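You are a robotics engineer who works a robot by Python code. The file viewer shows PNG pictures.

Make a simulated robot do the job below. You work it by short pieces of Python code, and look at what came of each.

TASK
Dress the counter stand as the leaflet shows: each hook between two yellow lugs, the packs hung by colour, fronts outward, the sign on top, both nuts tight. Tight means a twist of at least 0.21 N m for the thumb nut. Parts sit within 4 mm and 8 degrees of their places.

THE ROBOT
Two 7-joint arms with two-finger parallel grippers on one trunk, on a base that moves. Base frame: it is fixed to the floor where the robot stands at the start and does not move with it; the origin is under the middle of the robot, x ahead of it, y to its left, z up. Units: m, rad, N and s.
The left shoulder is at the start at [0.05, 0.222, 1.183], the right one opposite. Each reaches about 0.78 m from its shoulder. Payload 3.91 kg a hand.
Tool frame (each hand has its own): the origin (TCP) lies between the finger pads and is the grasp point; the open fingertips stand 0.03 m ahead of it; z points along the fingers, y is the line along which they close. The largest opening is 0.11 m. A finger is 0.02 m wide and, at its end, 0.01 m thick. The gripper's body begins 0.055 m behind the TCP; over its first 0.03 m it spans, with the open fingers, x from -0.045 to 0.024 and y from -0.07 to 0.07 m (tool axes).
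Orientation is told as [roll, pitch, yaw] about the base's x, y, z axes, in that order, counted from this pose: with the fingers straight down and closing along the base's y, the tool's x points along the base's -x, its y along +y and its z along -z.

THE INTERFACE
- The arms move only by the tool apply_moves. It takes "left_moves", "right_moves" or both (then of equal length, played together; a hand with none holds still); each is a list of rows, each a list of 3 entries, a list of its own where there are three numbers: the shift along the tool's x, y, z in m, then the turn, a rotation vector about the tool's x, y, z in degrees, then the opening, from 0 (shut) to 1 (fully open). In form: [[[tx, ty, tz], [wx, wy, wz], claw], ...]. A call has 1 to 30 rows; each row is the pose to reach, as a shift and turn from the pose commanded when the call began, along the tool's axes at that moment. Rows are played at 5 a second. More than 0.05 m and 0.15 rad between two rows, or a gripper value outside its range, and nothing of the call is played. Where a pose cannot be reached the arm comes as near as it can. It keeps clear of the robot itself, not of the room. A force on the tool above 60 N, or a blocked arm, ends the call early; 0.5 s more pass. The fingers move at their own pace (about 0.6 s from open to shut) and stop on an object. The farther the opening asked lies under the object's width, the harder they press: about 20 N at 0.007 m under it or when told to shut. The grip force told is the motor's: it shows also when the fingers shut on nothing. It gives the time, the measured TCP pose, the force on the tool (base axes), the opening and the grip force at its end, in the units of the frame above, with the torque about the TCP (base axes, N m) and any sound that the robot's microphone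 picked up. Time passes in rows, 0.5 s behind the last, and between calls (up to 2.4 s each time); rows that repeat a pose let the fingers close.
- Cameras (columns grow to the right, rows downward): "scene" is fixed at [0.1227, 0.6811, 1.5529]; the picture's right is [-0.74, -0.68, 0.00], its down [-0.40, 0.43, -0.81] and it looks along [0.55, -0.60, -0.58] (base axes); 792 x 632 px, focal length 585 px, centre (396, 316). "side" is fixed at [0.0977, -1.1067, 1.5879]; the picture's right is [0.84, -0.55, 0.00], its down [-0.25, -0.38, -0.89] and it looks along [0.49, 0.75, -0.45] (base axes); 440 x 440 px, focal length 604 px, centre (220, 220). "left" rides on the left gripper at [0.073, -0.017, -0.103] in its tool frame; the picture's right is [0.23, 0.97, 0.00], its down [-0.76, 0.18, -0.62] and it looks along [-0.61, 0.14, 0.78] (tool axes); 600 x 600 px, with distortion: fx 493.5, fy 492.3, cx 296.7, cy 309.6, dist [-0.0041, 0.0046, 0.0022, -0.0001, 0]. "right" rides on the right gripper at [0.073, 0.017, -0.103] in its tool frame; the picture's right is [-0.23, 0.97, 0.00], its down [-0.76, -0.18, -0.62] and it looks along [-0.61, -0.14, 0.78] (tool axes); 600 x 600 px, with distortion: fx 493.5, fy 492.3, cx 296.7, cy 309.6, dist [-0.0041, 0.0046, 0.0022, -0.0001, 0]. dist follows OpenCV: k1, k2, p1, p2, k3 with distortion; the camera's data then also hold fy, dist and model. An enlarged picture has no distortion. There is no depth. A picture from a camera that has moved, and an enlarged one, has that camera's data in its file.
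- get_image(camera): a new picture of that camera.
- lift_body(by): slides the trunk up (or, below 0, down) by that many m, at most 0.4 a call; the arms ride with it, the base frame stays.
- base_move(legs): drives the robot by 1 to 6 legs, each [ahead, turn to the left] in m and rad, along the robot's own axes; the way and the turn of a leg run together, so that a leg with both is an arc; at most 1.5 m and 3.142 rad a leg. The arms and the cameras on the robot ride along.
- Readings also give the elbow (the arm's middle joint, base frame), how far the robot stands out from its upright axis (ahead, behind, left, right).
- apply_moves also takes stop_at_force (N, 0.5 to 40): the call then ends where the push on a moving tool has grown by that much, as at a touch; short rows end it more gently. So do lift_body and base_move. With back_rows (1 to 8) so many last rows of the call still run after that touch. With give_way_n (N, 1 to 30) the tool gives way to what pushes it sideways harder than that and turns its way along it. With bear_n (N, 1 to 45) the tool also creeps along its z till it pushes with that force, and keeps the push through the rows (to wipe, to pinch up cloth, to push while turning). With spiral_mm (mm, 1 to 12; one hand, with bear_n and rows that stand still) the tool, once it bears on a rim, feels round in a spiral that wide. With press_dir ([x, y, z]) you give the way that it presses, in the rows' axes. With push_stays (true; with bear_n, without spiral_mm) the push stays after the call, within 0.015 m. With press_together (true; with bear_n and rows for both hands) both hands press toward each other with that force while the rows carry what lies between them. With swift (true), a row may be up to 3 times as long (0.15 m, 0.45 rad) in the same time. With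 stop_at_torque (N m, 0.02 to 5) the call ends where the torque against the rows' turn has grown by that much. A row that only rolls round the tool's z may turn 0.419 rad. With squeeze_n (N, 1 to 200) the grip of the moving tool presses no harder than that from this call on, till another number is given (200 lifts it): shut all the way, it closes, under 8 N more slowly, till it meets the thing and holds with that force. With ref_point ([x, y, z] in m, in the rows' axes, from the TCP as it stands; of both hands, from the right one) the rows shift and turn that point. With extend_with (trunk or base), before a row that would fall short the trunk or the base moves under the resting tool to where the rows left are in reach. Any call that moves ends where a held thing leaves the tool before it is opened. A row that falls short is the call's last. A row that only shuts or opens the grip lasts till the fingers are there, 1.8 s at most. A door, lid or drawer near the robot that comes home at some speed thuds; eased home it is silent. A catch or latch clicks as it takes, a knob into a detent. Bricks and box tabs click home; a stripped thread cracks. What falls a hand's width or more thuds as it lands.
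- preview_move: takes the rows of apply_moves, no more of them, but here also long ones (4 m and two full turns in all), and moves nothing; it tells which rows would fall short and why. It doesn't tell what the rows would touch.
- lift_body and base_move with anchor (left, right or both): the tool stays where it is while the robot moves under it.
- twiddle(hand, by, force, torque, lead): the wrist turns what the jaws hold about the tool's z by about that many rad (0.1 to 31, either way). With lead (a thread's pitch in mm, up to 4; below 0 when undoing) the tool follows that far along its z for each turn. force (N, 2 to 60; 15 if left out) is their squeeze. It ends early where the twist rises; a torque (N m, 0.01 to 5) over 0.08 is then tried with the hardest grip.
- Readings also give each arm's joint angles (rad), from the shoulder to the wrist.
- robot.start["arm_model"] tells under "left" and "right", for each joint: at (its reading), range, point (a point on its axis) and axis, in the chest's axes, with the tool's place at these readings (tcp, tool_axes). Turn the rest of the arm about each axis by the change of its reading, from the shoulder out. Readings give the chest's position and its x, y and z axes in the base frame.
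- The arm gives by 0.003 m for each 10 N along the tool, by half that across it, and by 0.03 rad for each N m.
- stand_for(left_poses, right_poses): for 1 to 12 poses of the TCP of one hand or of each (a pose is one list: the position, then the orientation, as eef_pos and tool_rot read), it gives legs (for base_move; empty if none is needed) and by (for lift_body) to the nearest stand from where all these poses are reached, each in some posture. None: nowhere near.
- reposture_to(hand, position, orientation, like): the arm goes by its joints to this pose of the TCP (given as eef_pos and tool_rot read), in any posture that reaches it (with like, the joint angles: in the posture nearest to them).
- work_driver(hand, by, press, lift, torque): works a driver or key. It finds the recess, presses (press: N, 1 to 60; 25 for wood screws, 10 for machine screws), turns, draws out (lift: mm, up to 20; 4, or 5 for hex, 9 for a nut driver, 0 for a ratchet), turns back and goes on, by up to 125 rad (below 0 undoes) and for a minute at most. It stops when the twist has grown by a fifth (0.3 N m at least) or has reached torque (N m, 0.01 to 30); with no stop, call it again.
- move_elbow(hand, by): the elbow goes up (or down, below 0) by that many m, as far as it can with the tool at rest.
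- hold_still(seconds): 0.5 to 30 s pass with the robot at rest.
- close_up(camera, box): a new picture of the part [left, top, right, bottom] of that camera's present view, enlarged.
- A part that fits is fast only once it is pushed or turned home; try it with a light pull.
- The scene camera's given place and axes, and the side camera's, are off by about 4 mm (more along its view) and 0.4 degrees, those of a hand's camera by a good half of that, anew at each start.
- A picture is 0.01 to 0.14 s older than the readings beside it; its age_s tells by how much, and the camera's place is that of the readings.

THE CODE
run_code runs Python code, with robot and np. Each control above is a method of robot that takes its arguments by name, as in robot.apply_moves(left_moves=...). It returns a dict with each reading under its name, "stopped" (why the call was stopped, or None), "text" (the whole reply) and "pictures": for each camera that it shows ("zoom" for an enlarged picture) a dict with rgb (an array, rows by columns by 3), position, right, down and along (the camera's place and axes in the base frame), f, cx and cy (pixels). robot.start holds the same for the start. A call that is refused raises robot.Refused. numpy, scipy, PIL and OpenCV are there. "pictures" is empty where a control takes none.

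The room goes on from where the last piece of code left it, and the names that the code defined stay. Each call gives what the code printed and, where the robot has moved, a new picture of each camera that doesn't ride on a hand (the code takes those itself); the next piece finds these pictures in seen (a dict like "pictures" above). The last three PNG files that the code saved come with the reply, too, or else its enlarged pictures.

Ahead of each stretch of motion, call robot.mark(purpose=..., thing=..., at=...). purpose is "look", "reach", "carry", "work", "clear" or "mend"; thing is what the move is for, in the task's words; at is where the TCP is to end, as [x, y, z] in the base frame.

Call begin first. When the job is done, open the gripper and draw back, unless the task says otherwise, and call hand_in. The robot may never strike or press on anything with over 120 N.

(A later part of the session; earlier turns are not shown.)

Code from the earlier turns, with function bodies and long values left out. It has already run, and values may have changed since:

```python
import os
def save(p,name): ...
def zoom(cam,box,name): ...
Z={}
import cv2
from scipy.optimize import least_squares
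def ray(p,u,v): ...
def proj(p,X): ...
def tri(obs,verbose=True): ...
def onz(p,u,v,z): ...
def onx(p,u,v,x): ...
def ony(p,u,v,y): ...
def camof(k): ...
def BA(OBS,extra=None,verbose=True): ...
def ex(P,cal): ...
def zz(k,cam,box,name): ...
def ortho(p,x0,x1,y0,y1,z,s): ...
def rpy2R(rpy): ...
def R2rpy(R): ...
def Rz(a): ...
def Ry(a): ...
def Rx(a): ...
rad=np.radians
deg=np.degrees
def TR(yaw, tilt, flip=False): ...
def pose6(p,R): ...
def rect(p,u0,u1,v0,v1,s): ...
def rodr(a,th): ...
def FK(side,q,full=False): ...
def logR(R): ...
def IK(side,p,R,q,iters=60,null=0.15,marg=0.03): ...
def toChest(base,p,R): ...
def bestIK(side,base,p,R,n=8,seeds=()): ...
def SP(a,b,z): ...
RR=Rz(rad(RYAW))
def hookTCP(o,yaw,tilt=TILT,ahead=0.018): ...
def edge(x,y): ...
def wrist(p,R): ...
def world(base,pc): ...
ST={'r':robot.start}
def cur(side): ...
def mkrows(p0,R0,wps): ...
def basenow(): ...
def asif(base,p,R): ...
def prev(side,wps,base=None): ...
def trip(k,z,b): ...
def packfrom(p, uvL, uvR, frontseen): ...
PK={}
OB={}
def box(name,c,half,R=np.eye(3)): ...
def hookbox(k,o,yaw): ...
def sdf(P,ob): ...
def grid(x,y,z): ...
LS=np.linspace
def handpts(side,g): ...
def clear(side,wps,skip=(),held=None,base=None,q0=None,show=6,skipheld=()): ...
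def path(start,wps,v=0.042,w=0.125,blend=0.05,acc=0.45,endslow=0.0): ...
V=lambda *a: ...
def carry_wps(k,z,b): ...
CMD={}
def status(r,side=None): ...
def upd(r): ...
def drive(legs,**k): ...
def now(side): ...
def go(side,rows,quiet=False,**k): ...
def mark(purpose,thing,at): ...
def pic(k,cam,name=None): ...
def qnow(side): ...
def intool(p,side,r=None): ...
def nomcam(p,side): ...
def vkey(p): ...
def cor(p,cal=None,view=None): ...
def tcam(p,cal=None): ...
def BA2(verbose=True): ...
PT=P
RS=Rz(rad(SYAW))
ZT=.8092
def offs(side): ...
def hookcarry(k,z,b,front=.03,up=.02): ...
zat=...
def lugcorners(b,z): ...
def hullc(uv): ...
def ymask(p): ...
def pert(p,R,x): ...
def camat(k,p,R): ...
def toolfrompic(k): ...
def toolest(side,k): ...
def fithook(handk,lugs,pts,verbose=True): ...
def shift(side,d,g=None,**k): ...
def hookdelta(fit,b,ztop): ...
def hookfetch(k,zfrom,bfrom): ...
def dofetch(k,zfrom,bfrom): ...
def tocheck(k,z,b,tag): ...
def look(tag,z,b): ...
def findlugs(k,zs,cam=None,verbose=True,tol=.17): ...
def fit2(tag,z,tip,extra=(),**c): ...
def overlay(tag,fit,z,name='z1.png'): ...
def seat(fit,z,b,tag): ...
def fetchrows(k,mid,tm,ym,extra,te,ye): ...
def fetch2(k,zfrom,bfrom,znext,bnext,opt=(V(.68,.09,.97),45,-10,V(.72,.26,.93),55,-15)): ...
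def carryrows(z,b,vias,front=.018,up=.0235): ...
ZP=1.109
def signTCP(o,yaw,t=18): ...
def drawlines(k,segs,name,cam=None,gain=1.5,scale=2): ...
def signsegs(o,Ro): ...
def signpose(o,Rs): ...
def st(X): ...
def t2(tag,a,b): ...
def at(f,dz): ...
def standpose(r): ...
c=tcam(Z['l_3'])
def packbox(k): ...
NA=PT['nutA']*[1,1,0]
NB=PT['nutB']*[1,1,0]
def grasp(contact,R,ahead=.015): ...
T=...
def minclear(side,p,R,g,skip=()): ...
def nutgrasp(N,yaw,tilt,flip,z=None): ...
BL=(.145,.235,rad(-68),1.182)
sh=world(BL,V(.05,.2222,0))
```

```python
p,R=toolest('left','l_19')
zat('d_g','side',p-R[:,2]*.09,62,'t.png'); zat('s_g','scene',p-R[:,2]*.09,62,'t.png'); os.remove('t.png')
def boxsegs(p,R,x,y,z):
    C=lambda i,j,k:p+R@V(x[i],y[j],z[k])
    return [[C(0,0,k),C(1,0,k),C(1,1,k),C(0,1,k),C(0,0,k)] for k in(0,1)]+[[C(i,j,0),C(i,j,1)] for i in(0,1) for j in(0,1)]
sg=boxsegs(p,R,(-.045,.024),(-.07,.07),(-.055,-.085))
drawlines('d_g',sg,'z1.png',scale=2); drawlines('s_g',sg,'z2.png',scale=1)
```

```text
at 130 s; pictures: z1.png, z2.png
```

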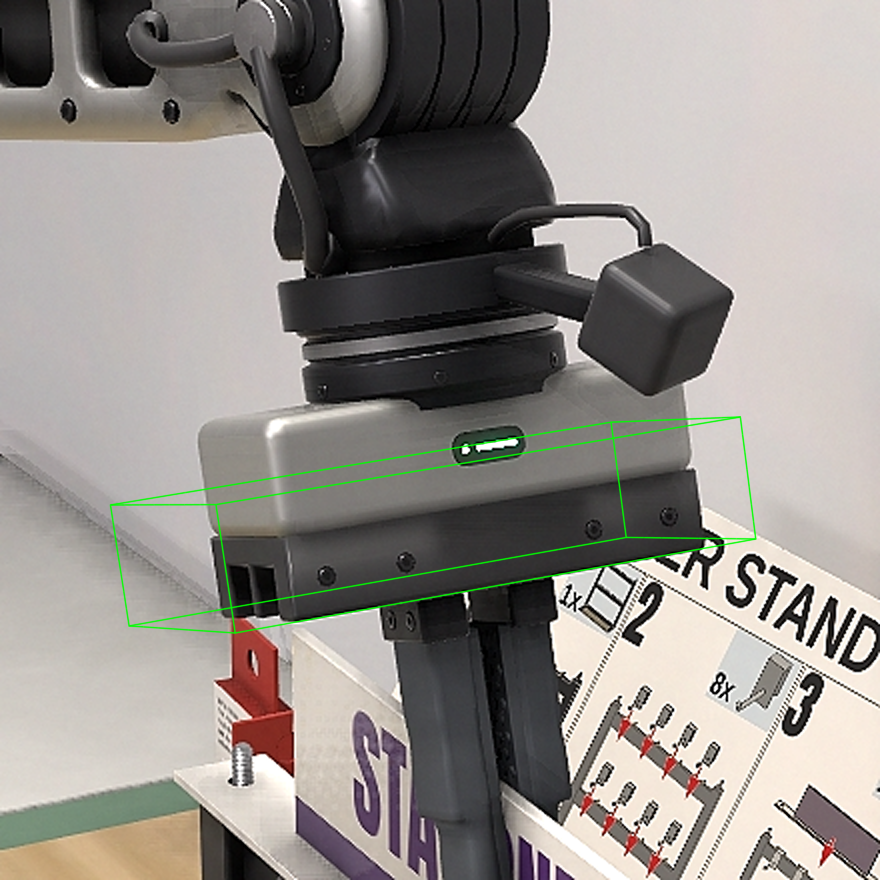

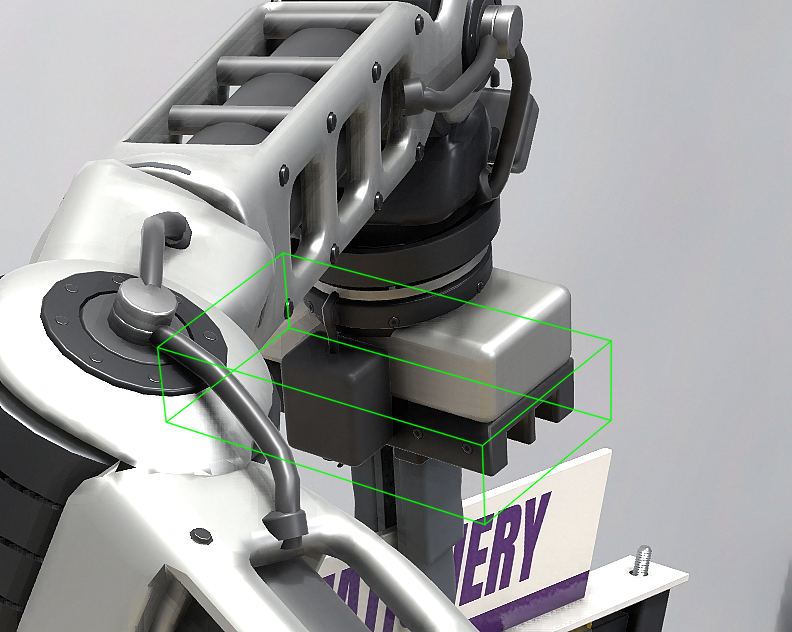

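```python
def intoolcam(k):
    c=dict(cor(Z[k])); c['position']=R.T@(c['position']-p)
    for n in('right','down','along'): c[n]=R.T@c[n]
    return c
c=intoolcam('d_g'); s=intoolcam('s_g')
for uv in[(290,622),(705,548),(275,415),(684,365)]: print('side',(onx(c,uv[0]/2,uv[1]/2,.024)*1000).round(1))
print('ring',(onx(c,278/2,300/2,0)*1000).round(1),(onx(c,565/2,270/2,0)*1000).round(1),'wrist',(onx(c,550/2,40/2,0)*1000).round(1))
for uv in[(284,345),(286,445),(357,368),(355,466)]: print('bump',(onx(s,*uv,-.045)*1000).round(1))
print('camcube',(onx(c,655/2,320/2,.083)*1000).round(1), 155/2/c['f']*np.linalg.norm(c['position']))
def handpts(side,g):
    w=g*.11/2; parts={}; F=[]
    for s in(1,-1):
        F.append(grid(LS(-.01,.01,3),s*V(w,w+.0115),LS(.03,.002,4)))
        F.append(grid(LS(-.0105,.0105,3),s*V(w,w+.0155),LS(.001,-.04,5)))
        F.append(grid(LS(-.013,.013,3),s*V(w,w+.017),LS(-.042,-.06,2)))
    parts['finger']=(np.vstack(F),0)
    parts['body']=(np.vstack([grid(LS(-.025,.025,4),LS(-.058,.058,9),LS(-.055,-.106,5)),grid([-.045,-.035],LS(-.021,.021,4),LS(-.058,-.10,4))]),0)
    parts['flange']=(grid([0],[0],LS(-.12,-.16,3)),.042)
    parts['wrist']=(V([0,0,-.19]),.055)
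    sy=-1 if side=='left' else 1
    parts['cam']=(V([.082,sy*.019,-.114],[.06,sy*.012,-.12]),.025)
    return parts
box('lfoot',V(.91,-.022,ZT+.0015),[.09,.21,.0015],Rz(rad(-3.4)))
for flip in[False,True]:
  for tilt in[20,30,40]:
    s=''
    for yaw in[-15,-30,-45,-60,-75]:
        p,R=nutgrasp(NB,yaw,tilt,flip); d,n=minclear('left',p,R,.36,skip=['nutB','table','lfoot','R2','R2t'])
        s+=' | %d: %.0f %s d%.3f'%(yaw,d*1000,n[:4],np.linalg.norm(wrist(p,R)-sh))
    print(flip,tilt,s)
```

```text
side [ 24.   55.9 -55.3]
side [ 24.  -55.7 -55. ]
side [  24.    52.1 -103.1]
side [ 24.  -56.3 -99.6]
ring [   0.    36.9 -128.8] [   0.   -39.8 -125.8] wrist [   0.   -44.  -180.8]
bump [ -45.   -11.2 -100.9]
bump [-45.  -14.1 -61.4]
bump [ -45.    19.8 -100.2]
bump [-45.   16.1 -61.8]
camcube [  83.   -18.8 -113.2] 0.038333998555273294
False 20  | -15: -2 flan d0.530 | -30: -1 body d0.536 | -45: -1 body d0.547 | -60: 8 body d0.561 | -75: 18 body d0.578
False 30  | -15: -1 body d0.503 | -30: 1 body d0.512 | -45: 6 body d0.528 | -60: 16 body d0.550 | -75: 30 body d0.575
False 40  | -15: -1 cam- d0.482 | -30: -0 cam- d0.494 | -45: 8 cam- d0.516 | -60: 26 body d0.545 | -75: 36 cam- d0.577
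True 20  | -15: -2 flan d0.530 | -30: -1 body d0.536 | -45: -1 body d0.547 | -60: 8 body d0.561 | -75: 18 body d0.578
True 30  | -15: -1 body d0.503 | -30: 1 body d0.512 | -45: 6 body d0.528 | -60: 16 body d0.550 | -75: 25 cam- d0.575
True 40  | -15: -0 body d0.482 | -30: 2 body d0.494 | -45: 11 body d0.516 | -60: 26 body d0.545 | -75: 43 cam- d0.577
at 130 s; pictures: none, as the robot has not moved
```

```python
def legend(b,legs):
    x,y,h=b; tr=[]
    for a,t in legs:
        for k in range(10):
            x+=a/10*np.cos(h+t/20); y+=a/10*np.sin(h+t/20); h+=t/10; tr.append((x,y,h))
    return V(x,y,h),np.array(tr)
def solve3(goal,a1,a3,t10,a20):
    b=ST['r']['robot x, y, heading']
    f=lambda v:[[a1,v[0]],[v[1],0],[a3,goal[2]-b[2]-v[0]]]
    s=least_squares(lambda v:(legend(b,f(v))[0]-goal)[:2],[t10,a20]); return f(s.x)
BL=(.146,.238,rad(-68),1.182)
legs=solve3(V(*BL[:3]),-.02,-.02,-1,-.25); e,tr=legend(ST['r']['robot x, y, heading'],legs); print(legs,e,min((.4413+.07*y-x) for x,y,h in tr))
pc,Rc,g=now('left'); up=(pc+V(-.01,.01,.06),Rc,.22)
b0=basenow(); pcc,Rcc=toChest(b0,up[0],up[1]); S0_=(world(BL,pcc),Rz(BL[2])@Rcc,.3); print(S0_[0],deg(R2rpy(S0_[1])))
nA=(NA+V(0,0,ZT+.0325),TR(172,0))
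stL=(SP(0,.16,1.165),TR(60,0))
g2=grasp(PK['R2']['c']+[0,0,ZT+.048],TR(PK['R2']['yaw']+90,25)); s2=grasp(V(.72,.09,ZT+.048),TR(83.4,25))
g1=grasp(PK['R1']['c']+[0,0,ZT+.048],TR(PK['R1']['yaw'],-38)); s1=grasp(V(.57,.10,ZT+.048),TR(70,-38))
nB=nutgrasp(NB,-60,35,True)
U=lambda x,dz,g=.3:(x[0]+V(0,0,dz),x[1],g)
seq=[[(V(.62,-.02,1.15),TR(90,-10),.3,.1),(V(.80,.3,.98),TR(160,0),.35,.1),U(nA,.06),U(nA,0)],
     [U(nA,.08),(V(.72,.15,1.08),TR(120,0),.3,.1),U(stL,.02),U(stL,0)],
     [U(stL,.03),(V(.72,.05,1.12),TR(40,10),.3,.1),(V(.87,.3,.98),g2[1],.4,.08),U(g2,.07),U(g2,0)],
     [U(g2,.07),(V(.78,.2,.95),TR(50,25),.3,.08),U(s2,.03),U(s2,0)],
     [U(s2,.07),(V(.80,.28,.97),TR(130,-10),.6,.08),(g1[0]-g1[1][:,2]*.06+[0,0,.02],g1[1],.6),U(g1,0)],
     [U(g1,.07),(V(.75,.28,.98),TR(130,-38),.3,.08),(V(.6,.12,.96),s1[1],.3),U(s1,0)],
     [U(s1,.08),(V(.8,.28,.96),nB[1],.3,.08),(nB[0]-nB[1][:,2]*.05,nB[1],.3),U(nB,0)]]
q=qnow('left'); s0=S0_; ALL=[]
for i,w in enumerate(seq):
    rows=path(s0,w); print(i,end=''); q=clear('left',rows,base=BL,q0=q,show=4,skip=['R1','R1t','R2','R2t','nutA','nutB','table']); s0=rows[-1]; ALL.append(rows)
def sub(rows,n): return [rows[int(round(i))] for i in LS(0,len(rows)-1,n+1)[1:]]
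print(prev('left',[S0_]+sub(ALL[0],7)+sub(ALL[1],7)+sub(ALL[2],8)+sub(ALL[3],6),BL)['text'])
```

```text
[[-0.02, np.float64(-1.061606407876521)], [np.float64(-0.24344367593837046), 0], [-0.02, np.float64(0.5657825165203768)]] [ 0.146   0.238  -1.1868] 0.3083721058536368
[ 0.4831 -0.2245  1.2238] [-0.0002 17.71   55.0265]
0  n=23 clear: finger-rackB 30@22, body-rackB 48@22, finger-strip 54@5, finger-postL 61@5
  ik err 0.0000 margin 0.20@11 [ 2.03  1.74 -1.7   1.96 -1.53  1.81  0.41] end [ 1.65  1.93 -2.18  1.14 -1.36  1.08  0.22]
1  n=20 clear: finger-studL 17@19, finger-strip 24@19, finger-sign 25@19, finger-postL 27@19
  ik err 0.0136 margin 0.03@12 [ 1.42  1.38 -0.99  1.72 -1.53  1.98  0.14] end [ 1.92  0.7  -1.58  1.02 -1.45  1.89 -0.57]
2  n=19 clear: finger-sign 26@0, finger-studL 27@0, finger-strip 35@0, finger-postL 38@0
  ik err 0.0000 margin 0.08@6 [ 2.09  1.36 -1.8   1.68 -1.61  1.93 -1.03] end [ 1.6   1.81 -2.13  1.11 -1.57  0.7  -2.61]
3  n=16 clear: finger-leaflet 41@7, body-leaflet 48@5, finger-rackB 57@10, cam-rackB 77@0
  ik err 0.0000 margin 0.26@13 [ 1.23  1.29 -1.5   1.58 -1.78  1.75 -0.25] end [ 1.2   1.22 -1.54  1.5  -1.77  1.67 -0.19]
4  n=20 clear: finger-leaflet 70@6, finger-rackB 74@5, finger-counter 77@19, finger-wall 80@19
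  ik err 0.0000 margin 0.19@19 [ 1.86  1.92 -2.38  0.86 -1.16  0.45 -0.17] end [ 1.86  1.92 -2.38  0.86 -1.16  0.45 -0.17]
5  n=20 clear: body-rackA 55@19, finger-wall 80@0, finger-Y1 82@19, finger-rackA 82@19
  ik err 0.0000 margin 0.12@9 [ 1.25  2.45 -1.73  2.15 -1.35  0.49 -0.31] end [ 1.08  1.85 -1.87  2.22 -1.43  0.28 -0.72]
6  n=15 clear: finger-lfoot 11@14, body-leaflet 20@14, cam-leaflet 33@14, finger-leaflet 38@11
  ik err 0.0000 margin 0.19@2 [ 1.11  2.07 -1.65  2.32 -1.26  0.5  -0.75] end [ 1.3   1.56 -2.21  0.89 -0.1   0.59 -1.37]
every row is in reach
at 130 s; pictures: scene, side
```

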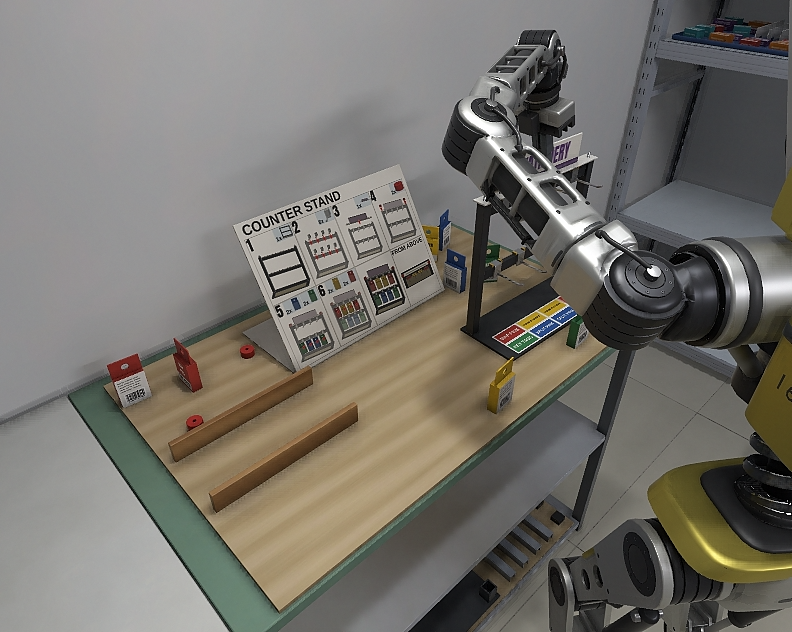

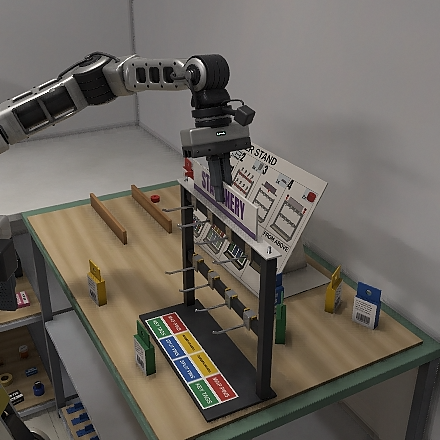

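```python
mark('clear','sign',up[0])
rows=[(pc,Rc,.2)]+path((pc,Rc,.2),[(pc+V(0,0,.035),Rc,.2,.015),(up[0],Rc,.22)],v=.035)
print(prev('left',rows)['text']); r=go('left',rows)
mark('reach','thumb nut',nA[0])
legs=solve3(V(*BL[:3]),-.02,-.02,-1,-.25)
r=drive(legs)
pic('l_20','left','left.png');
```

```text
every row is in reach
left p[0.6249, -0.2846, 1.2219] rpy[-0.11, 17.82, 83.65] F[-0.2, 0.3, 0.5] T[-0.01, -0.02, 0.03] w0.0247 g0.0 q[2.08, 0.46, -1.71, 1.08, -1.1, 1.57, -0.34] el[0.5482, 0.0362, 1.3099]
t132.3 stop=None base[0.1105, -0.039, -0.691] chestz 1.181 {"left joints allow a turn about the tool's z of": [2.618, -3.665]}
   off mm [-0.9  0.  -1. ] deg [-0.12 -0.1   0.21]
left p[0.4837, -0.2211, 1.2216] rpy[-0.11, 17.76, 55.23] F[0.4, -1.2, -0.2] T[0.03, 0.01, 0.01] w0.0247 g0.0 q[2.08, 0.46, -1.71, 1.08, -1.1, 1.57, -0.34] el[0.565, 0.0946, 1.3119]
right p[-0.0119, -0.1979, 1.1867] rpy[0.06, -0.11, -67.84] F[0.2, -0.5, 0.6] T[-0.04, -0.01, 0.02] w0.1099 g0.0 q[-0.15, 2.22, 0.47, 1.94, -0.88, 1.56, -2.57] el[-0.2417, -0.0206, 1.3632]
t138.7 stop=None base[0.147, 0.2382, -1.18] chestz 1.1805 
[0.613, 0.293, 0.403, 0.528]
at 139 s; pictures: scene, side, left.png
```

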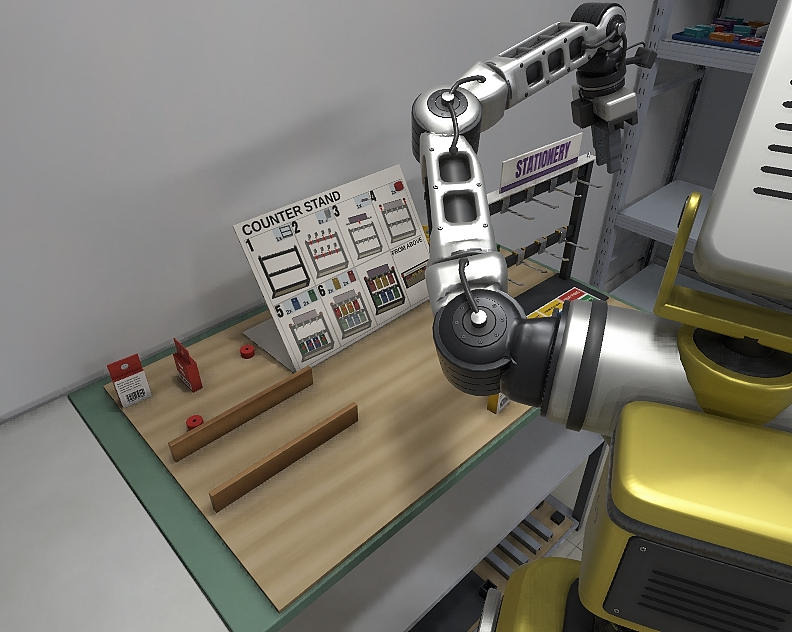

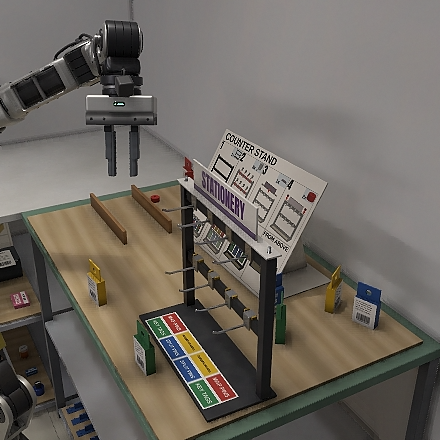

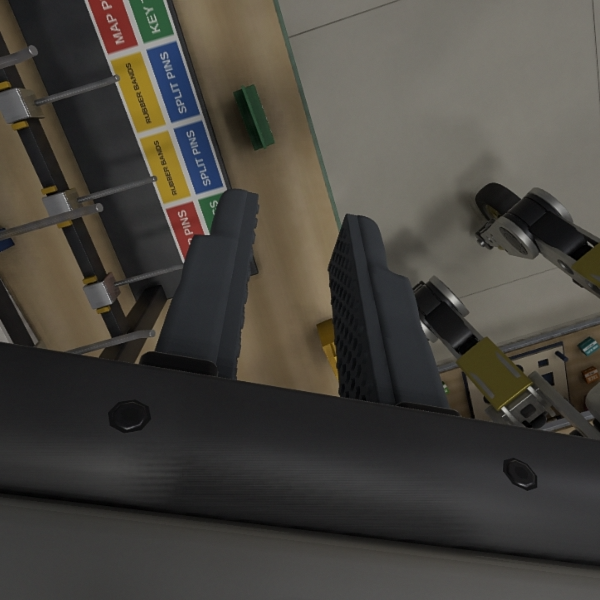

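```python
nA=(NA+V(0,0,ZT+.0325),TR(168,0))
rows=path(now('left'),[(V(.62,-.03,1.16),TR(90,-10),.3,.1),(V(.80,.30,.98),TR(155,0),.36,.1),U(nA,.045,.36)],endslow=.3)
clear('left',rows,base=basenow(),q0=qnow('left')); t=prev('left',rows+[U(nA,0)])['text']; print(t)
if 'every row' in t:
    mark('reach','thumb nut',nA[0]); r=go('left',rows); pic('l_21','left','left.png')
    zat('l_21z','left',NA+V(0,0,ZT+.01),70,'z1.png'); print(proj(cor(Z['l_21z']),PT['nutA']))
```

```text
n=22 clear: finger-rackB 28@20, finger-nutA 34@21, finger-table 48@21, finger-strip 57@5, finger-postL 63@5, finger-studL 65@4
  ik err 0.0000 margin 0.19@11 [ 2.04  1.74 -1.7   1.93 -1.54  1.81  0.38] end [ 1.6   1.99 -1.96  1.21 -1.46  1.23  0.19]
every row is in reach
left p[0.849, 0.3925, 0.8874] rpy[-0.17, -0.11, 168.16] F[-0.4, 0.3, 0.2] T[-0.04, 0.01, 0.03] w0.0387 g0.2 q[1.99, 2.07, -2.03, 1.22, -1.73, 1.43, 0.19] el[0.577, 0.4825, 1.1204]
t143.5 stop=None base[0.147, 0.2382, -1.18] chestz 1.1808 {"left joints allow a turn about the tool's z of": [3.142, -2.793]}
   off mm [-0.4  1.1  0.7] deg [0.19 0.08 0.16]
[299.7191 317.0766]
at 143 s; pictures: scene, side, left.png, z1.png
```

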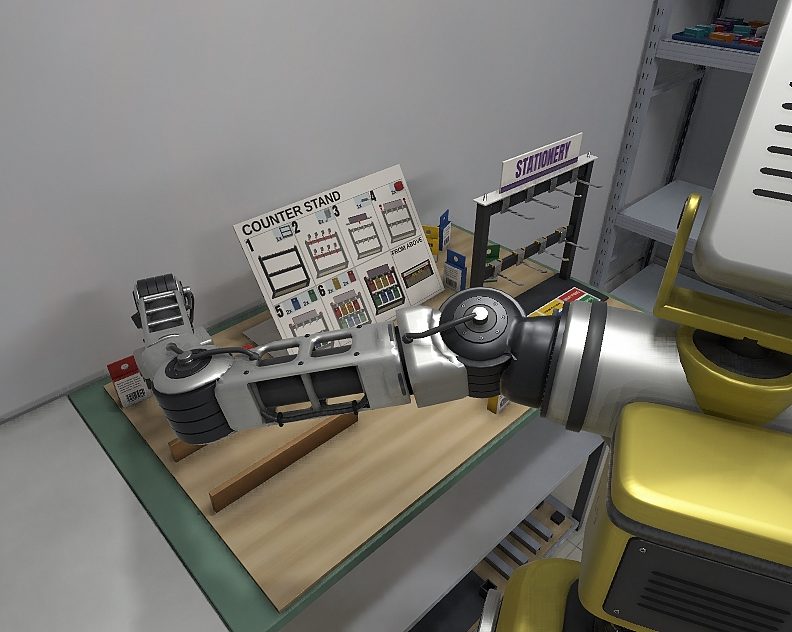

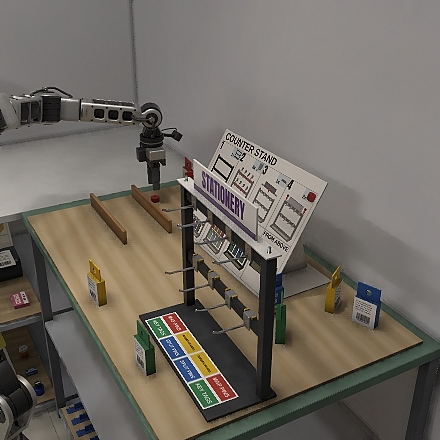

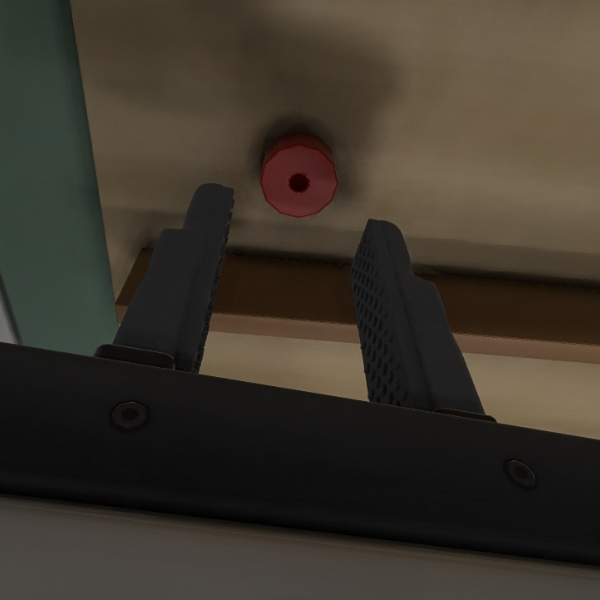

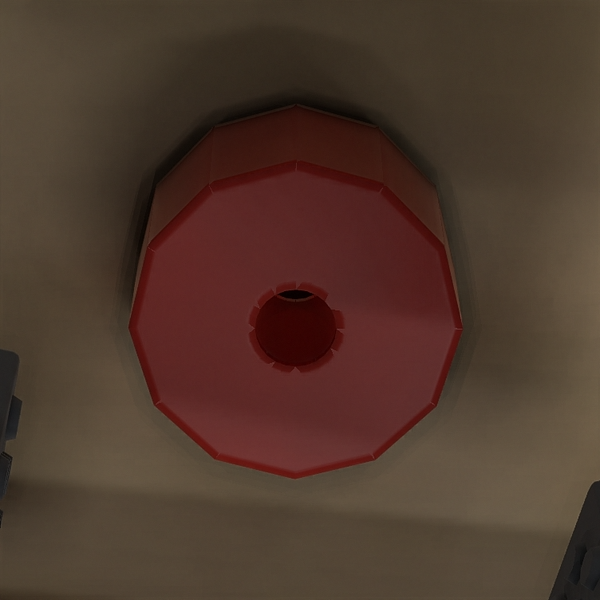

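```python
vs=[(297,160),(383,183),(443,244),(462,328),(438,404),(375,459),(296,478),(217,459),(155,403),(129,327),(148,245),(210,183)]
c=cor(Z['l_21z'])
def nutfit(c,vs,z):
    P_=np.array([onz(c,u,v,z) for u,v in vs]); m=P_.mean(0); d=P_-m; ang=np.arctan2(d[:,1],d[:,0])
    ph=deg(np.angle(np.exp(12j*ang).sum())/12); return m,np.linalg.norm(d,axis=1),ph
for z in(.8226,.8232): print(nutfit(c,vs,z))
m,rr,ph=nutfit(c,vs,.8228)
print('bottom z',[tri([(c,*a),(dict(c,position=onz(c,*b,.8228)+V(0,0,.1),along=V(0,0,-1),right=V(1,0,0),down=V(0,-1,0),cx=0,cy=0),0,0)],False)[2].round(4) for a,b in[((297,104),(297,160)),((377,125),(383,183)),((214,125),(210,183))]])
p2,R2=toolfrompic('l_21'); print(p2,cur('left')[0],now('left')[0],deg(R2rpy(R2)))
```

```text
(array([0.8485, 0.3917, 0.8226]), array([0.0139, 0.0139, 0.0139, 0.0138, 0.014 , 0.014 , 0.014 , 0.0139, 0.0138, 0.0139, 0.0139, 0.0139]), np.float64(1.7143548103310082))
(array([0.8488, 0.3917, 0.8232]), array([0.0139, 0.0139, 0.0138, 0.0138, 0.0139, 0.0139, 0.0139, 0.0139, 0.0138, 0.0138, 0.0139, 0.0139]), np.float64(1.7143548103309776))
bottom z [np.float64(0.8096), np.float64(0.8093), np.float64(0.8094)]
[0.847  0.3926 0.8854] [0.849  0.3925 0.8874] [0.8494 0.3914 0.8867] [ -0.2224  -0.0288 168.227 ]
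at 143 s; pictures: none, as the robot has not moved
```

```python
pc,Rc,g=now('left'); tg=pc+V(m[0]-p2[0],m[1]-p2[1],ZT+.033-.8864); Rg=Rz(rad(166.7-168.2))@Rc
r=go('left',path(now('left'),[(tg+V(0,0,.015),Rg,.35,.01),(tg,Rg,.35)],v=.025)+[(tg,Rg,0)])
pic('l_22','left','left.png'); zz('l_22z','left',[220,130,390,300],'z1.png');
```

```text
left p[0.8499, 0.3876, 0.8531] rpy[0.29, 0.4, 166.44] F[-2.9, 0.2, 21.9] T[-0.11, 0.12, 0.01] w0.0000 g16.0 q[2.08, 2.05, -2.2, 1.15, -1.71, 1.32, 0.14] el[0.583, 0.4707, 1.1124]
t144.9 stop=None base[0.147, 0.2382, -1.18] chestz 1.1829 {"left joints allow a turn about the tool's z of": [3.142, -2.967]}
   off mm [-1.1 -2.8 10.6] deg [-0.37 -0.32 -0.06]
at 145 s; pictures: scene, side, left.png, z1.png
```

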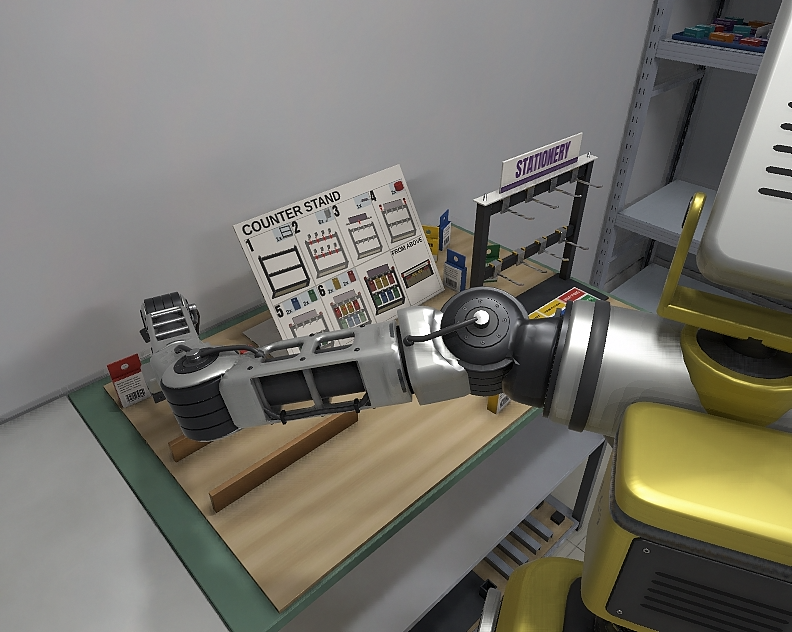

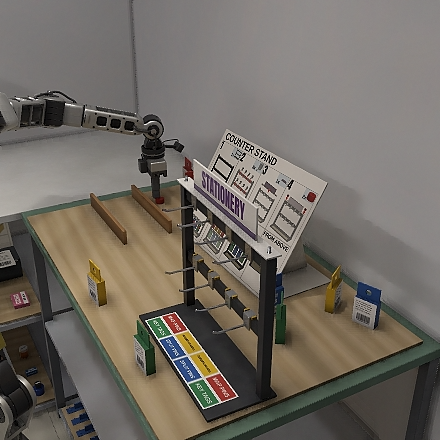

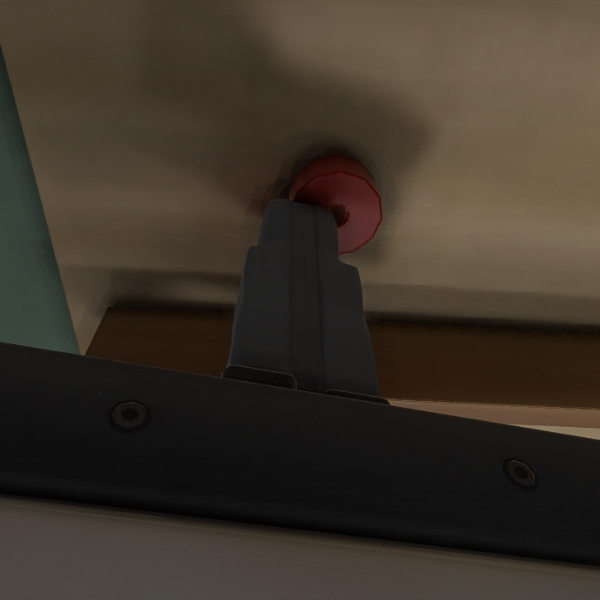

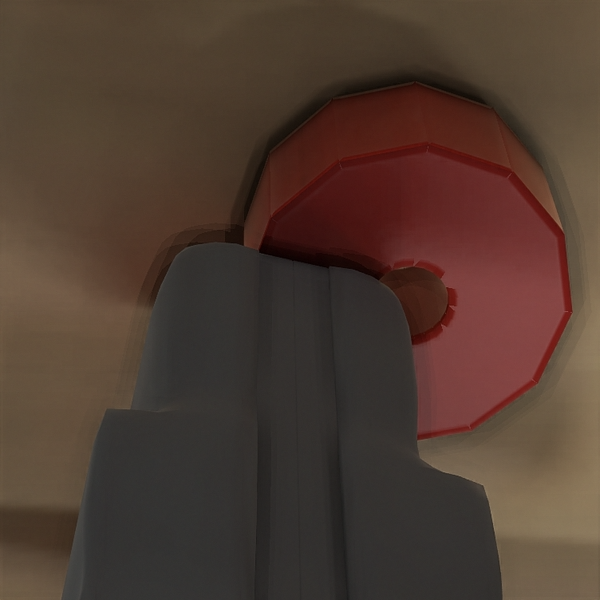

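```python
def nutfit2(c,vs,z,r=.0139):
    P_=np.array([onz(c,u,v,z) for u,v in vs])[:,:2]
    s=least_squares(lambda x:np.linalg.norm(P_-x,axis=1)-r,P_.mean(0)); d=P_-s.x; ang=np.arctan2(d[:,1],d[:,0])
    return np.r_[s.x,z],s.fun*1000,deg(np.angle(np.exp(12j*ang).sum())/12)
m,res_,ph=nutfit2(cor(Z['l_22z']),[(427,142),(514,170),(565,232),(571,311),(539,381),(472,429),(338,158),(272,214)],.8228); print(m,res_,ph,toolfrompic('l_22')[0])
CMD['left']=(tg,Rg)
yawN=ph+15+30*round((166-ph-15)/30); print(yawN)
Rn=TR(yawN,0); above=V(m[0],m[1],ZT+.033+.026)
mark('mend','thumb nut',V(m[0],m[1],ZT+.033))
rows=[(tg+V(0,0,.008),Rg,0),(tg+V(0,0,.018),Rg,0),(tg+V(0,0,.024),Rg,0)]; rows+=path(rows[-1],[(above,Rn,.4)],v=.02)
r=go('left',rows); pic('l_23','left','left.png'); zat('l_23z','left',V(m[0],m[1],ZT+.01),75,'z1.png');
```

```text
[0.8561 0.3753 0.8228] [-0.0354  0.0318  0.0324 -0.1244  0.0743  0.0272  0.0915 -0.0549] -3.7016793683384943 [0.8496 0.3874 0.8514]
161.2983206316615
left p[0.8568, 0.3758, 0.8695] rpy[0.0, 0.23, 161.52] F[-0.5, -0.3, 0.5] T[0.0, 0.0, 0.01] w0.0440 g0.1 q[2.04, 2.01, -2.14, 1.17, -1.7, 1.36, 0.09] el[0.5896, 0.4706, 1.1189]
t146.3 stop=None base[0.147, 0.2383, -1.18] chestz 1.1827 {"left joints allow a turn about the tool's z of": [2.967, -2.967]}
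   off mm [0.7 0.5 1.3] deg [-0.07 -0.22  0.22]
at 146 s; pictures: scene, side, left.png, z1.png
```

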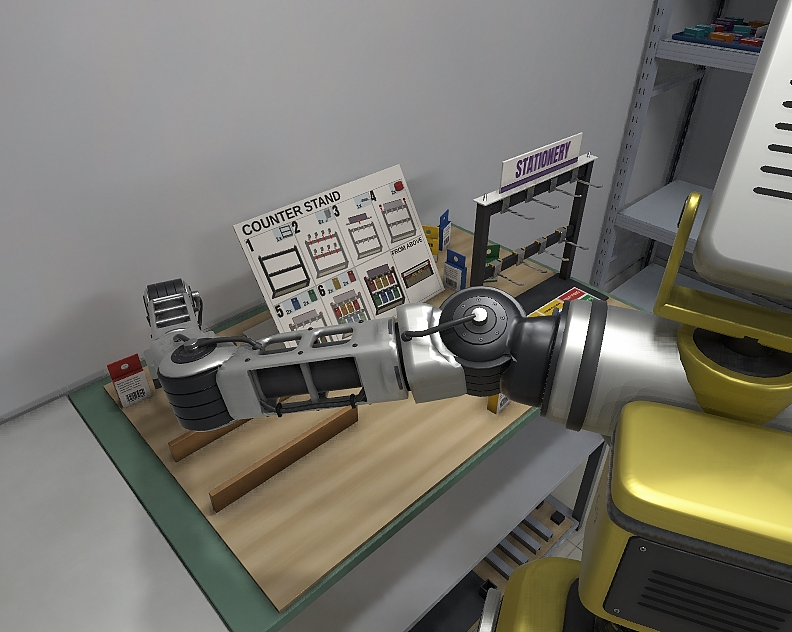

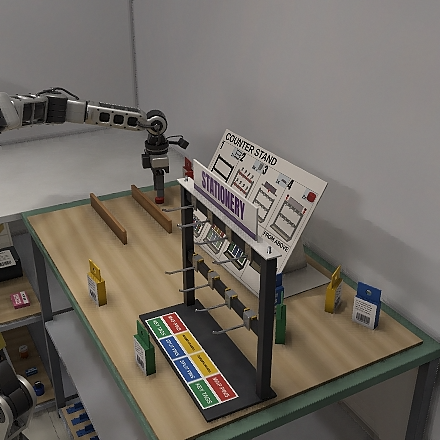

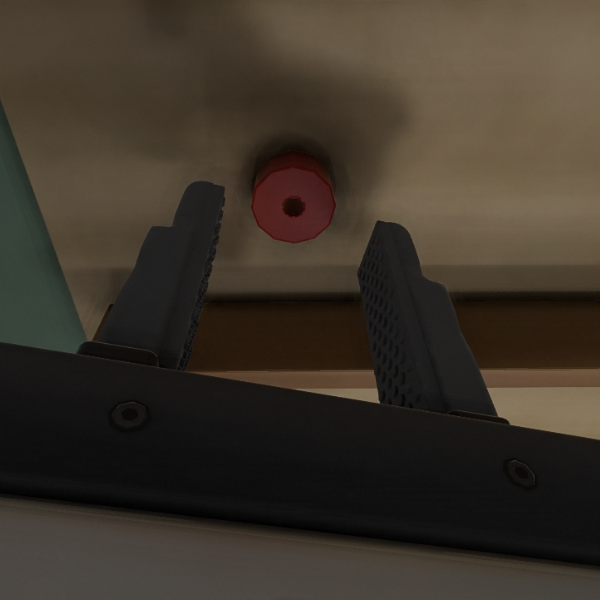

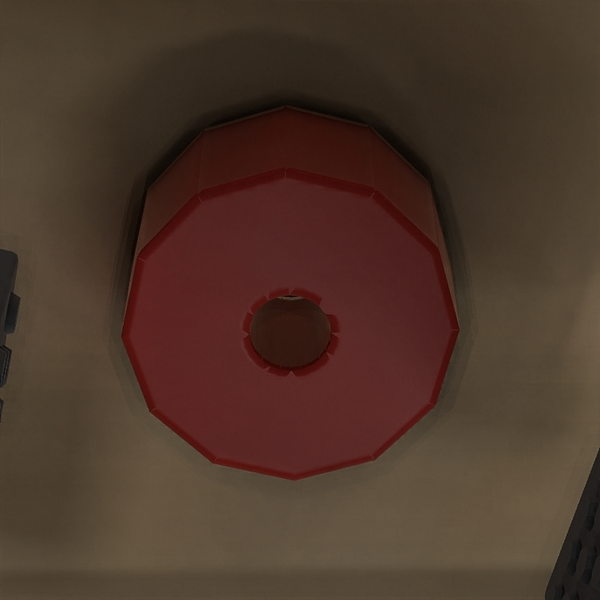

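```python
vs=[(287,167),(376,187),(438,246),(459,329),(436,406),(375,459),(296,479),(214,463),(151,410),(122,335),(139,254),(198,193)]
m,res_,ph=nutfit2(cor(Z['l_23z']),vs,.8228); p2,R2=toolfrompic('l_23'); print(m,ph,p2,res_.round(1))
pc,Rc,g=now('left'); zt=(p2[2]+cur('left')[0][2])/2
tg=pc+V(m[0]-p2[0],m[1]-p2[1],ZT+.033-zt)
r=go('left',path(now('left'),[(tg+V(0,0,.015),Rc,.4,.005),(tg,Rc,.4)],v=.015))
if abs(r['left_ft_force'][2])<3 and abs(offs('left')[0][2])<.003:
    r=go('left',[(tg,Rc,0)])
pic('l_24','left','left.png'); zz('l_24z','left',[220,130,390,300],'z1.png');
```

```text
[0.8551 0.3761 0.8228] -3.7249740021244326 [0.8544 0.3755 0.8689] [ 0.2  0.3  0.1 -0.   0.2  0.1  0.1  0.2  0.1  0.1  0.1  0.1]
left p[0.8555, 0.3766, 0.8412] rpy[0.11, 0.11, 161.63] F[0.0, 0.0, -0.2] T[0.0, -0.03, -0.02] w0.0440 g0.0 q[2.1, 2.0, -2.28, 1.12, -1.67, 1.29, 0.07] el[0.5922, 0.4622, 1.1137]
t147.4 stop=None base[0.147, 0.2382, -1.18] chestz 1.1822 {"left joints allow a turn about the tool's z of": [2.967, -2.967]}
   off mm [-1.2  0.7 -0. ] deg [-0.15 -0.07  0.33]
left p[0.8556, 0.3768, 0.8413] rpy[-0.11, -0.17, 161.63] F[0.3, -0.3, -0.7] T[0.0, 0.0, 0.01] w0.0263 g19.7 q[2.1, 2.0, -2.28, 1.11, -1.67, 1.29, 0.07] el[0.5956, 0.4617, 1.116]
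t148.0 stop=None base[0.147, 0.2383, -1.18] chestz 1.1822 {'left_mean force': [0.04, 0.2, -0.04], 'right_mean force': [-0.27, -0.6, -0.01], "left joints allow a turn about the tool's z of": [2.967, -2.967]}
   off mm [-1.1  0.9  0.1] deg [0.16 0.13 0.33]
at 148 s; pictures: scene, side, left.png, z1.png
```

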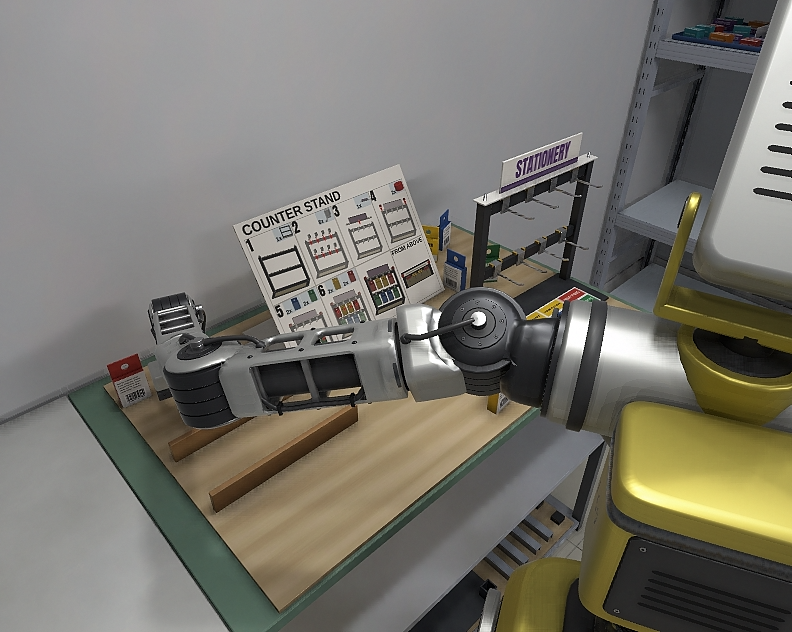

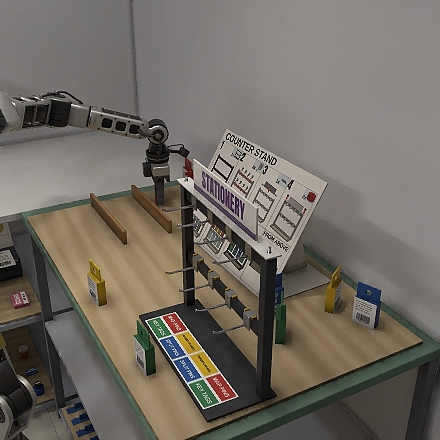

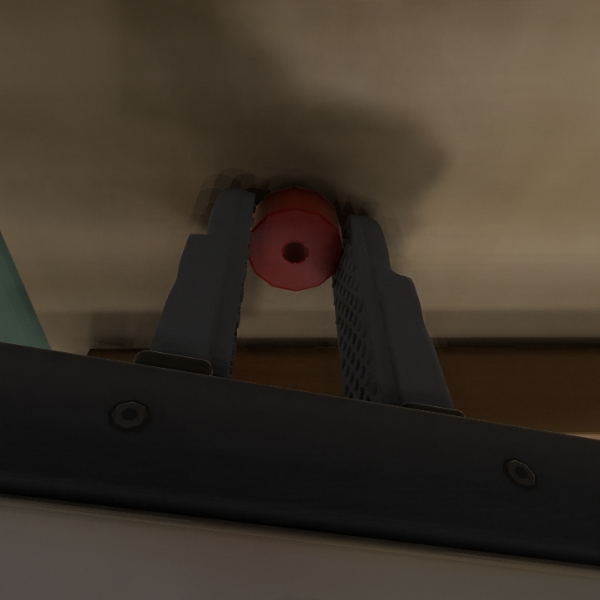

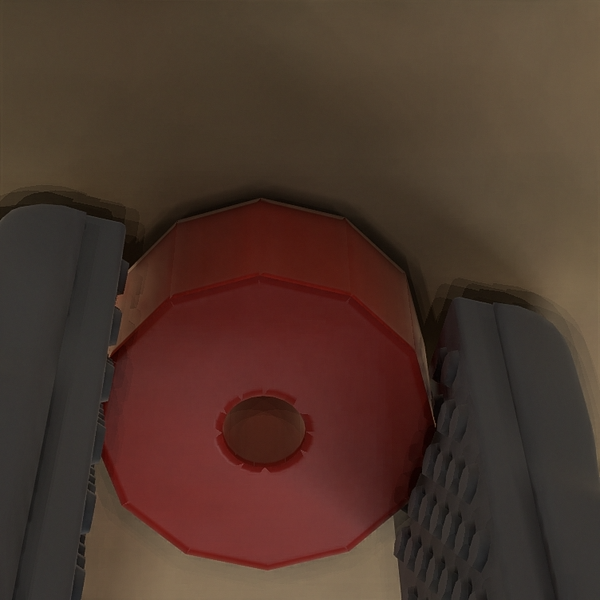

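```python
def nutintool(k,top,bot,r=.01398,h=.014):
    c=tcam(Z[k])
    def res(x):
        Rn=cv2.Rodrigues(V(x[3],x[4],0))[0]; out=[]
        a=x[5]+np.arange(12)*np.pi/6; ring=np.stack([r*np.cos(a),r*np.sin(a),0*a],1)
        for pts,dz in[(top,0),(bot,x[6])]:
            uv=proj(c,x[:3]+(ring+[0,0,dz])@Rn.T)
            for q in pts: d=uv-q; out+=list(d[np.linalg.norm(d,axis=1).argmin()])
        return np.r_[out,(x[6]-h)/.0005,x[3:5]/rad(1)]
    s=min((least_squares(res,[0,0,.019,0,0,a0,h],x_scale=.001) for a0 in(0,.17,.35)),key=lambda s:s.cost)
    print('top centre',(s.x[:3]*1000).round(2),'tilt',deg(s.x[3:5]).round(2),'phase',deg(s.x[5]).round(1),'h',s.x[6].round(4),'rms',np.sqrt(np.mean(s.fun**2)).round(2)); return s.x
NT=nutintool('l_24z',[(259,273),(350,290),(414,346),(350,548),(268,570),(186,552),(125,503),(170,296)],[(262,198),(346,217),(404,272),(177,222)])
nutP=np.array([[.0135*np.cos(a),.0135*np.sin(a),z] for a in LS(0,6.28,9) for z in(.019,.033)])
OB.pop('nutA',None)
Rh=TR(83.4,0); hov=SP(0,.16,1.1229+.006+NT[2]+NT[6])
pc,Rc,g=now('left')
rowsN=path((pc,Rc,0),[(pc+V(0,0,.08),Rc,0,.03),(V(.75,.17,1.06),TR(130,0),0,.1),(hov+V(.012,.06,.018),Rh,0,.04),(hov+V(0,0,.012),Rh,0,.01),(hov,Rh,0)],endslow=.5)
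clear('left',[(a,b,.24) for a,b,c in rowsN],held=nutP,base=basenow(),q0=qnow('left'),skip=['table']); print(prev('left',rowsN)['text'])
```

```text
top centre [-0.38 -0.02 19.37] tilt [-0.43 -1.  ] phase 15.0 h 0.0138 rms 1.06
  n=20 clear: held-studL 11@19, finger-studL 13@19, held-strip 18@19, held-postL 20@19, finger-strip 21@19, finger-postL 23@19
  ik err 0.0026 margin 0.03@13 [ 1.79  1.19 -1.36  1.53 -1.5   1.98  0.12] end [ 1.94  0.69 -1.65  1.01 -1.41  1.85 -0.17]
every row is in reach
at 148 s; pictures: scene, side
```

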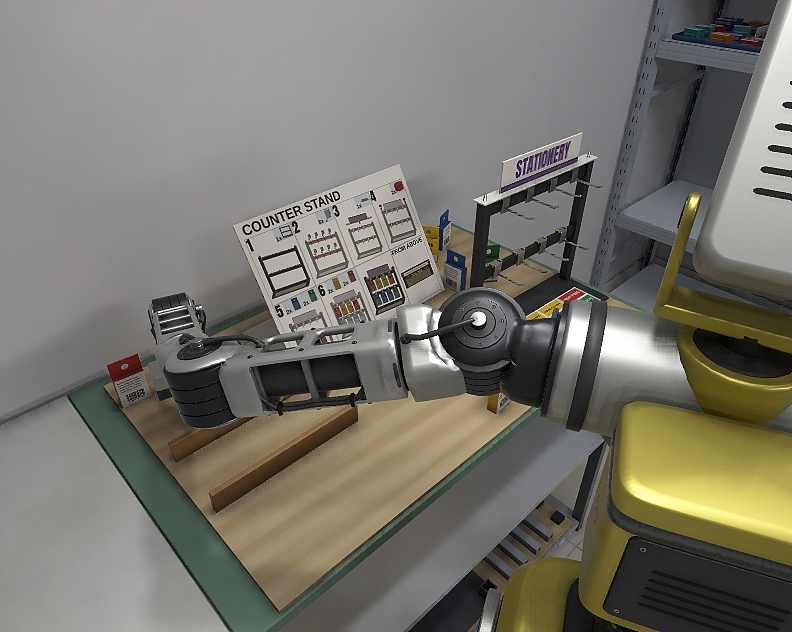

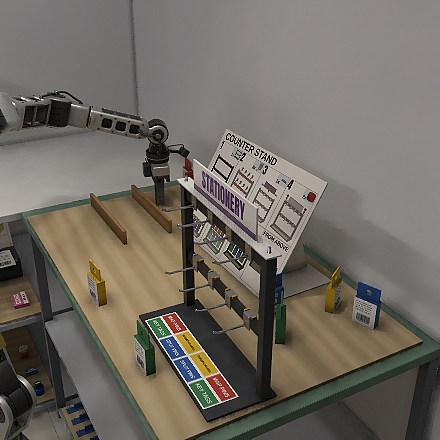

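```python
NB_Z=NT[2]+NT[6]
hov=SP(0,.16,1.1229+.032+NB_Z)
rowsN=path((pc,Rc,0),[(pc+V(0,0,.08),Rc,0,.03),(V(.77,.17,1.05),TR(130,0),0,.1),(hov+V(.015,.07,-.005),Rh,0,.04),(hov,Rh,0)],endslow=.3)
clear('left',[(a,b,.24) for a,b,c in rowsN],held=nutP,base=basenow(),q0=qnow('left'),skip=['table']); t=prev('left',rowsN)['text']; print(t)
if 'every row' in t:
    mark('carry','thumb nut',SP(0,.16,1.1229+NB_Z)); r=go('left',rowsN)
    pic('l_25','left','left.png'); zat('l_25z','left',SP(0,.16,1.125),75,'z1.png'); zat('d_25','side',SP(0,.16,1.14),26,'z2.png')
    print(proj(cor(Z['l_25z']),SP(0,.16,1.1229)),proj(cor(Z['l_25z']),SP(0,.16,1.1115)),proj(cor(Z['d_25']),SP(0,.16,1.1229)))
```

```text
n=20 clear: held-sign 27@19, held-studL 32@18, finger-sign 32@19, finger-rackB 34@0, finger-studL 36@18, held-rackB 38@0
  ik err 0.0024 margin 0.03@13 [ 1.77  1.25 -1.35  1.55 -1.51  1.98  0.12] end [ 1.99  0.65 -1.65  0.94 -1.4   1.9  -0.2 ]
every row is in reach
left p[0.6522, -0.1409, 1.1886] rpy[-0.17, -0.23, 83.25] F[0.0, -0.4, 0.5] T[-0.04, -0.04, 0.01] w0.0263 g20.5 q[1.98, 0.65, -1.65, 0.93, -1.41, 1.91, -0.2] el[0.6107, 0.125, 1.282]
t152.4 stop=None base[0.147, 0.2383, -1.18] chestz 1.1811 {"left joints allow a turn about the tool's z of": [2.793, -3.142]}
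   off mm [-0.7 -0.6  0.6] deg [ 0.21 -0.2  -0.15]
[300.3033 290.6564] [301.4309 240.0038] [222.0309 288.0738]
at 152 s; pictures: scene, side, left.png, z1.png, z2.png
```

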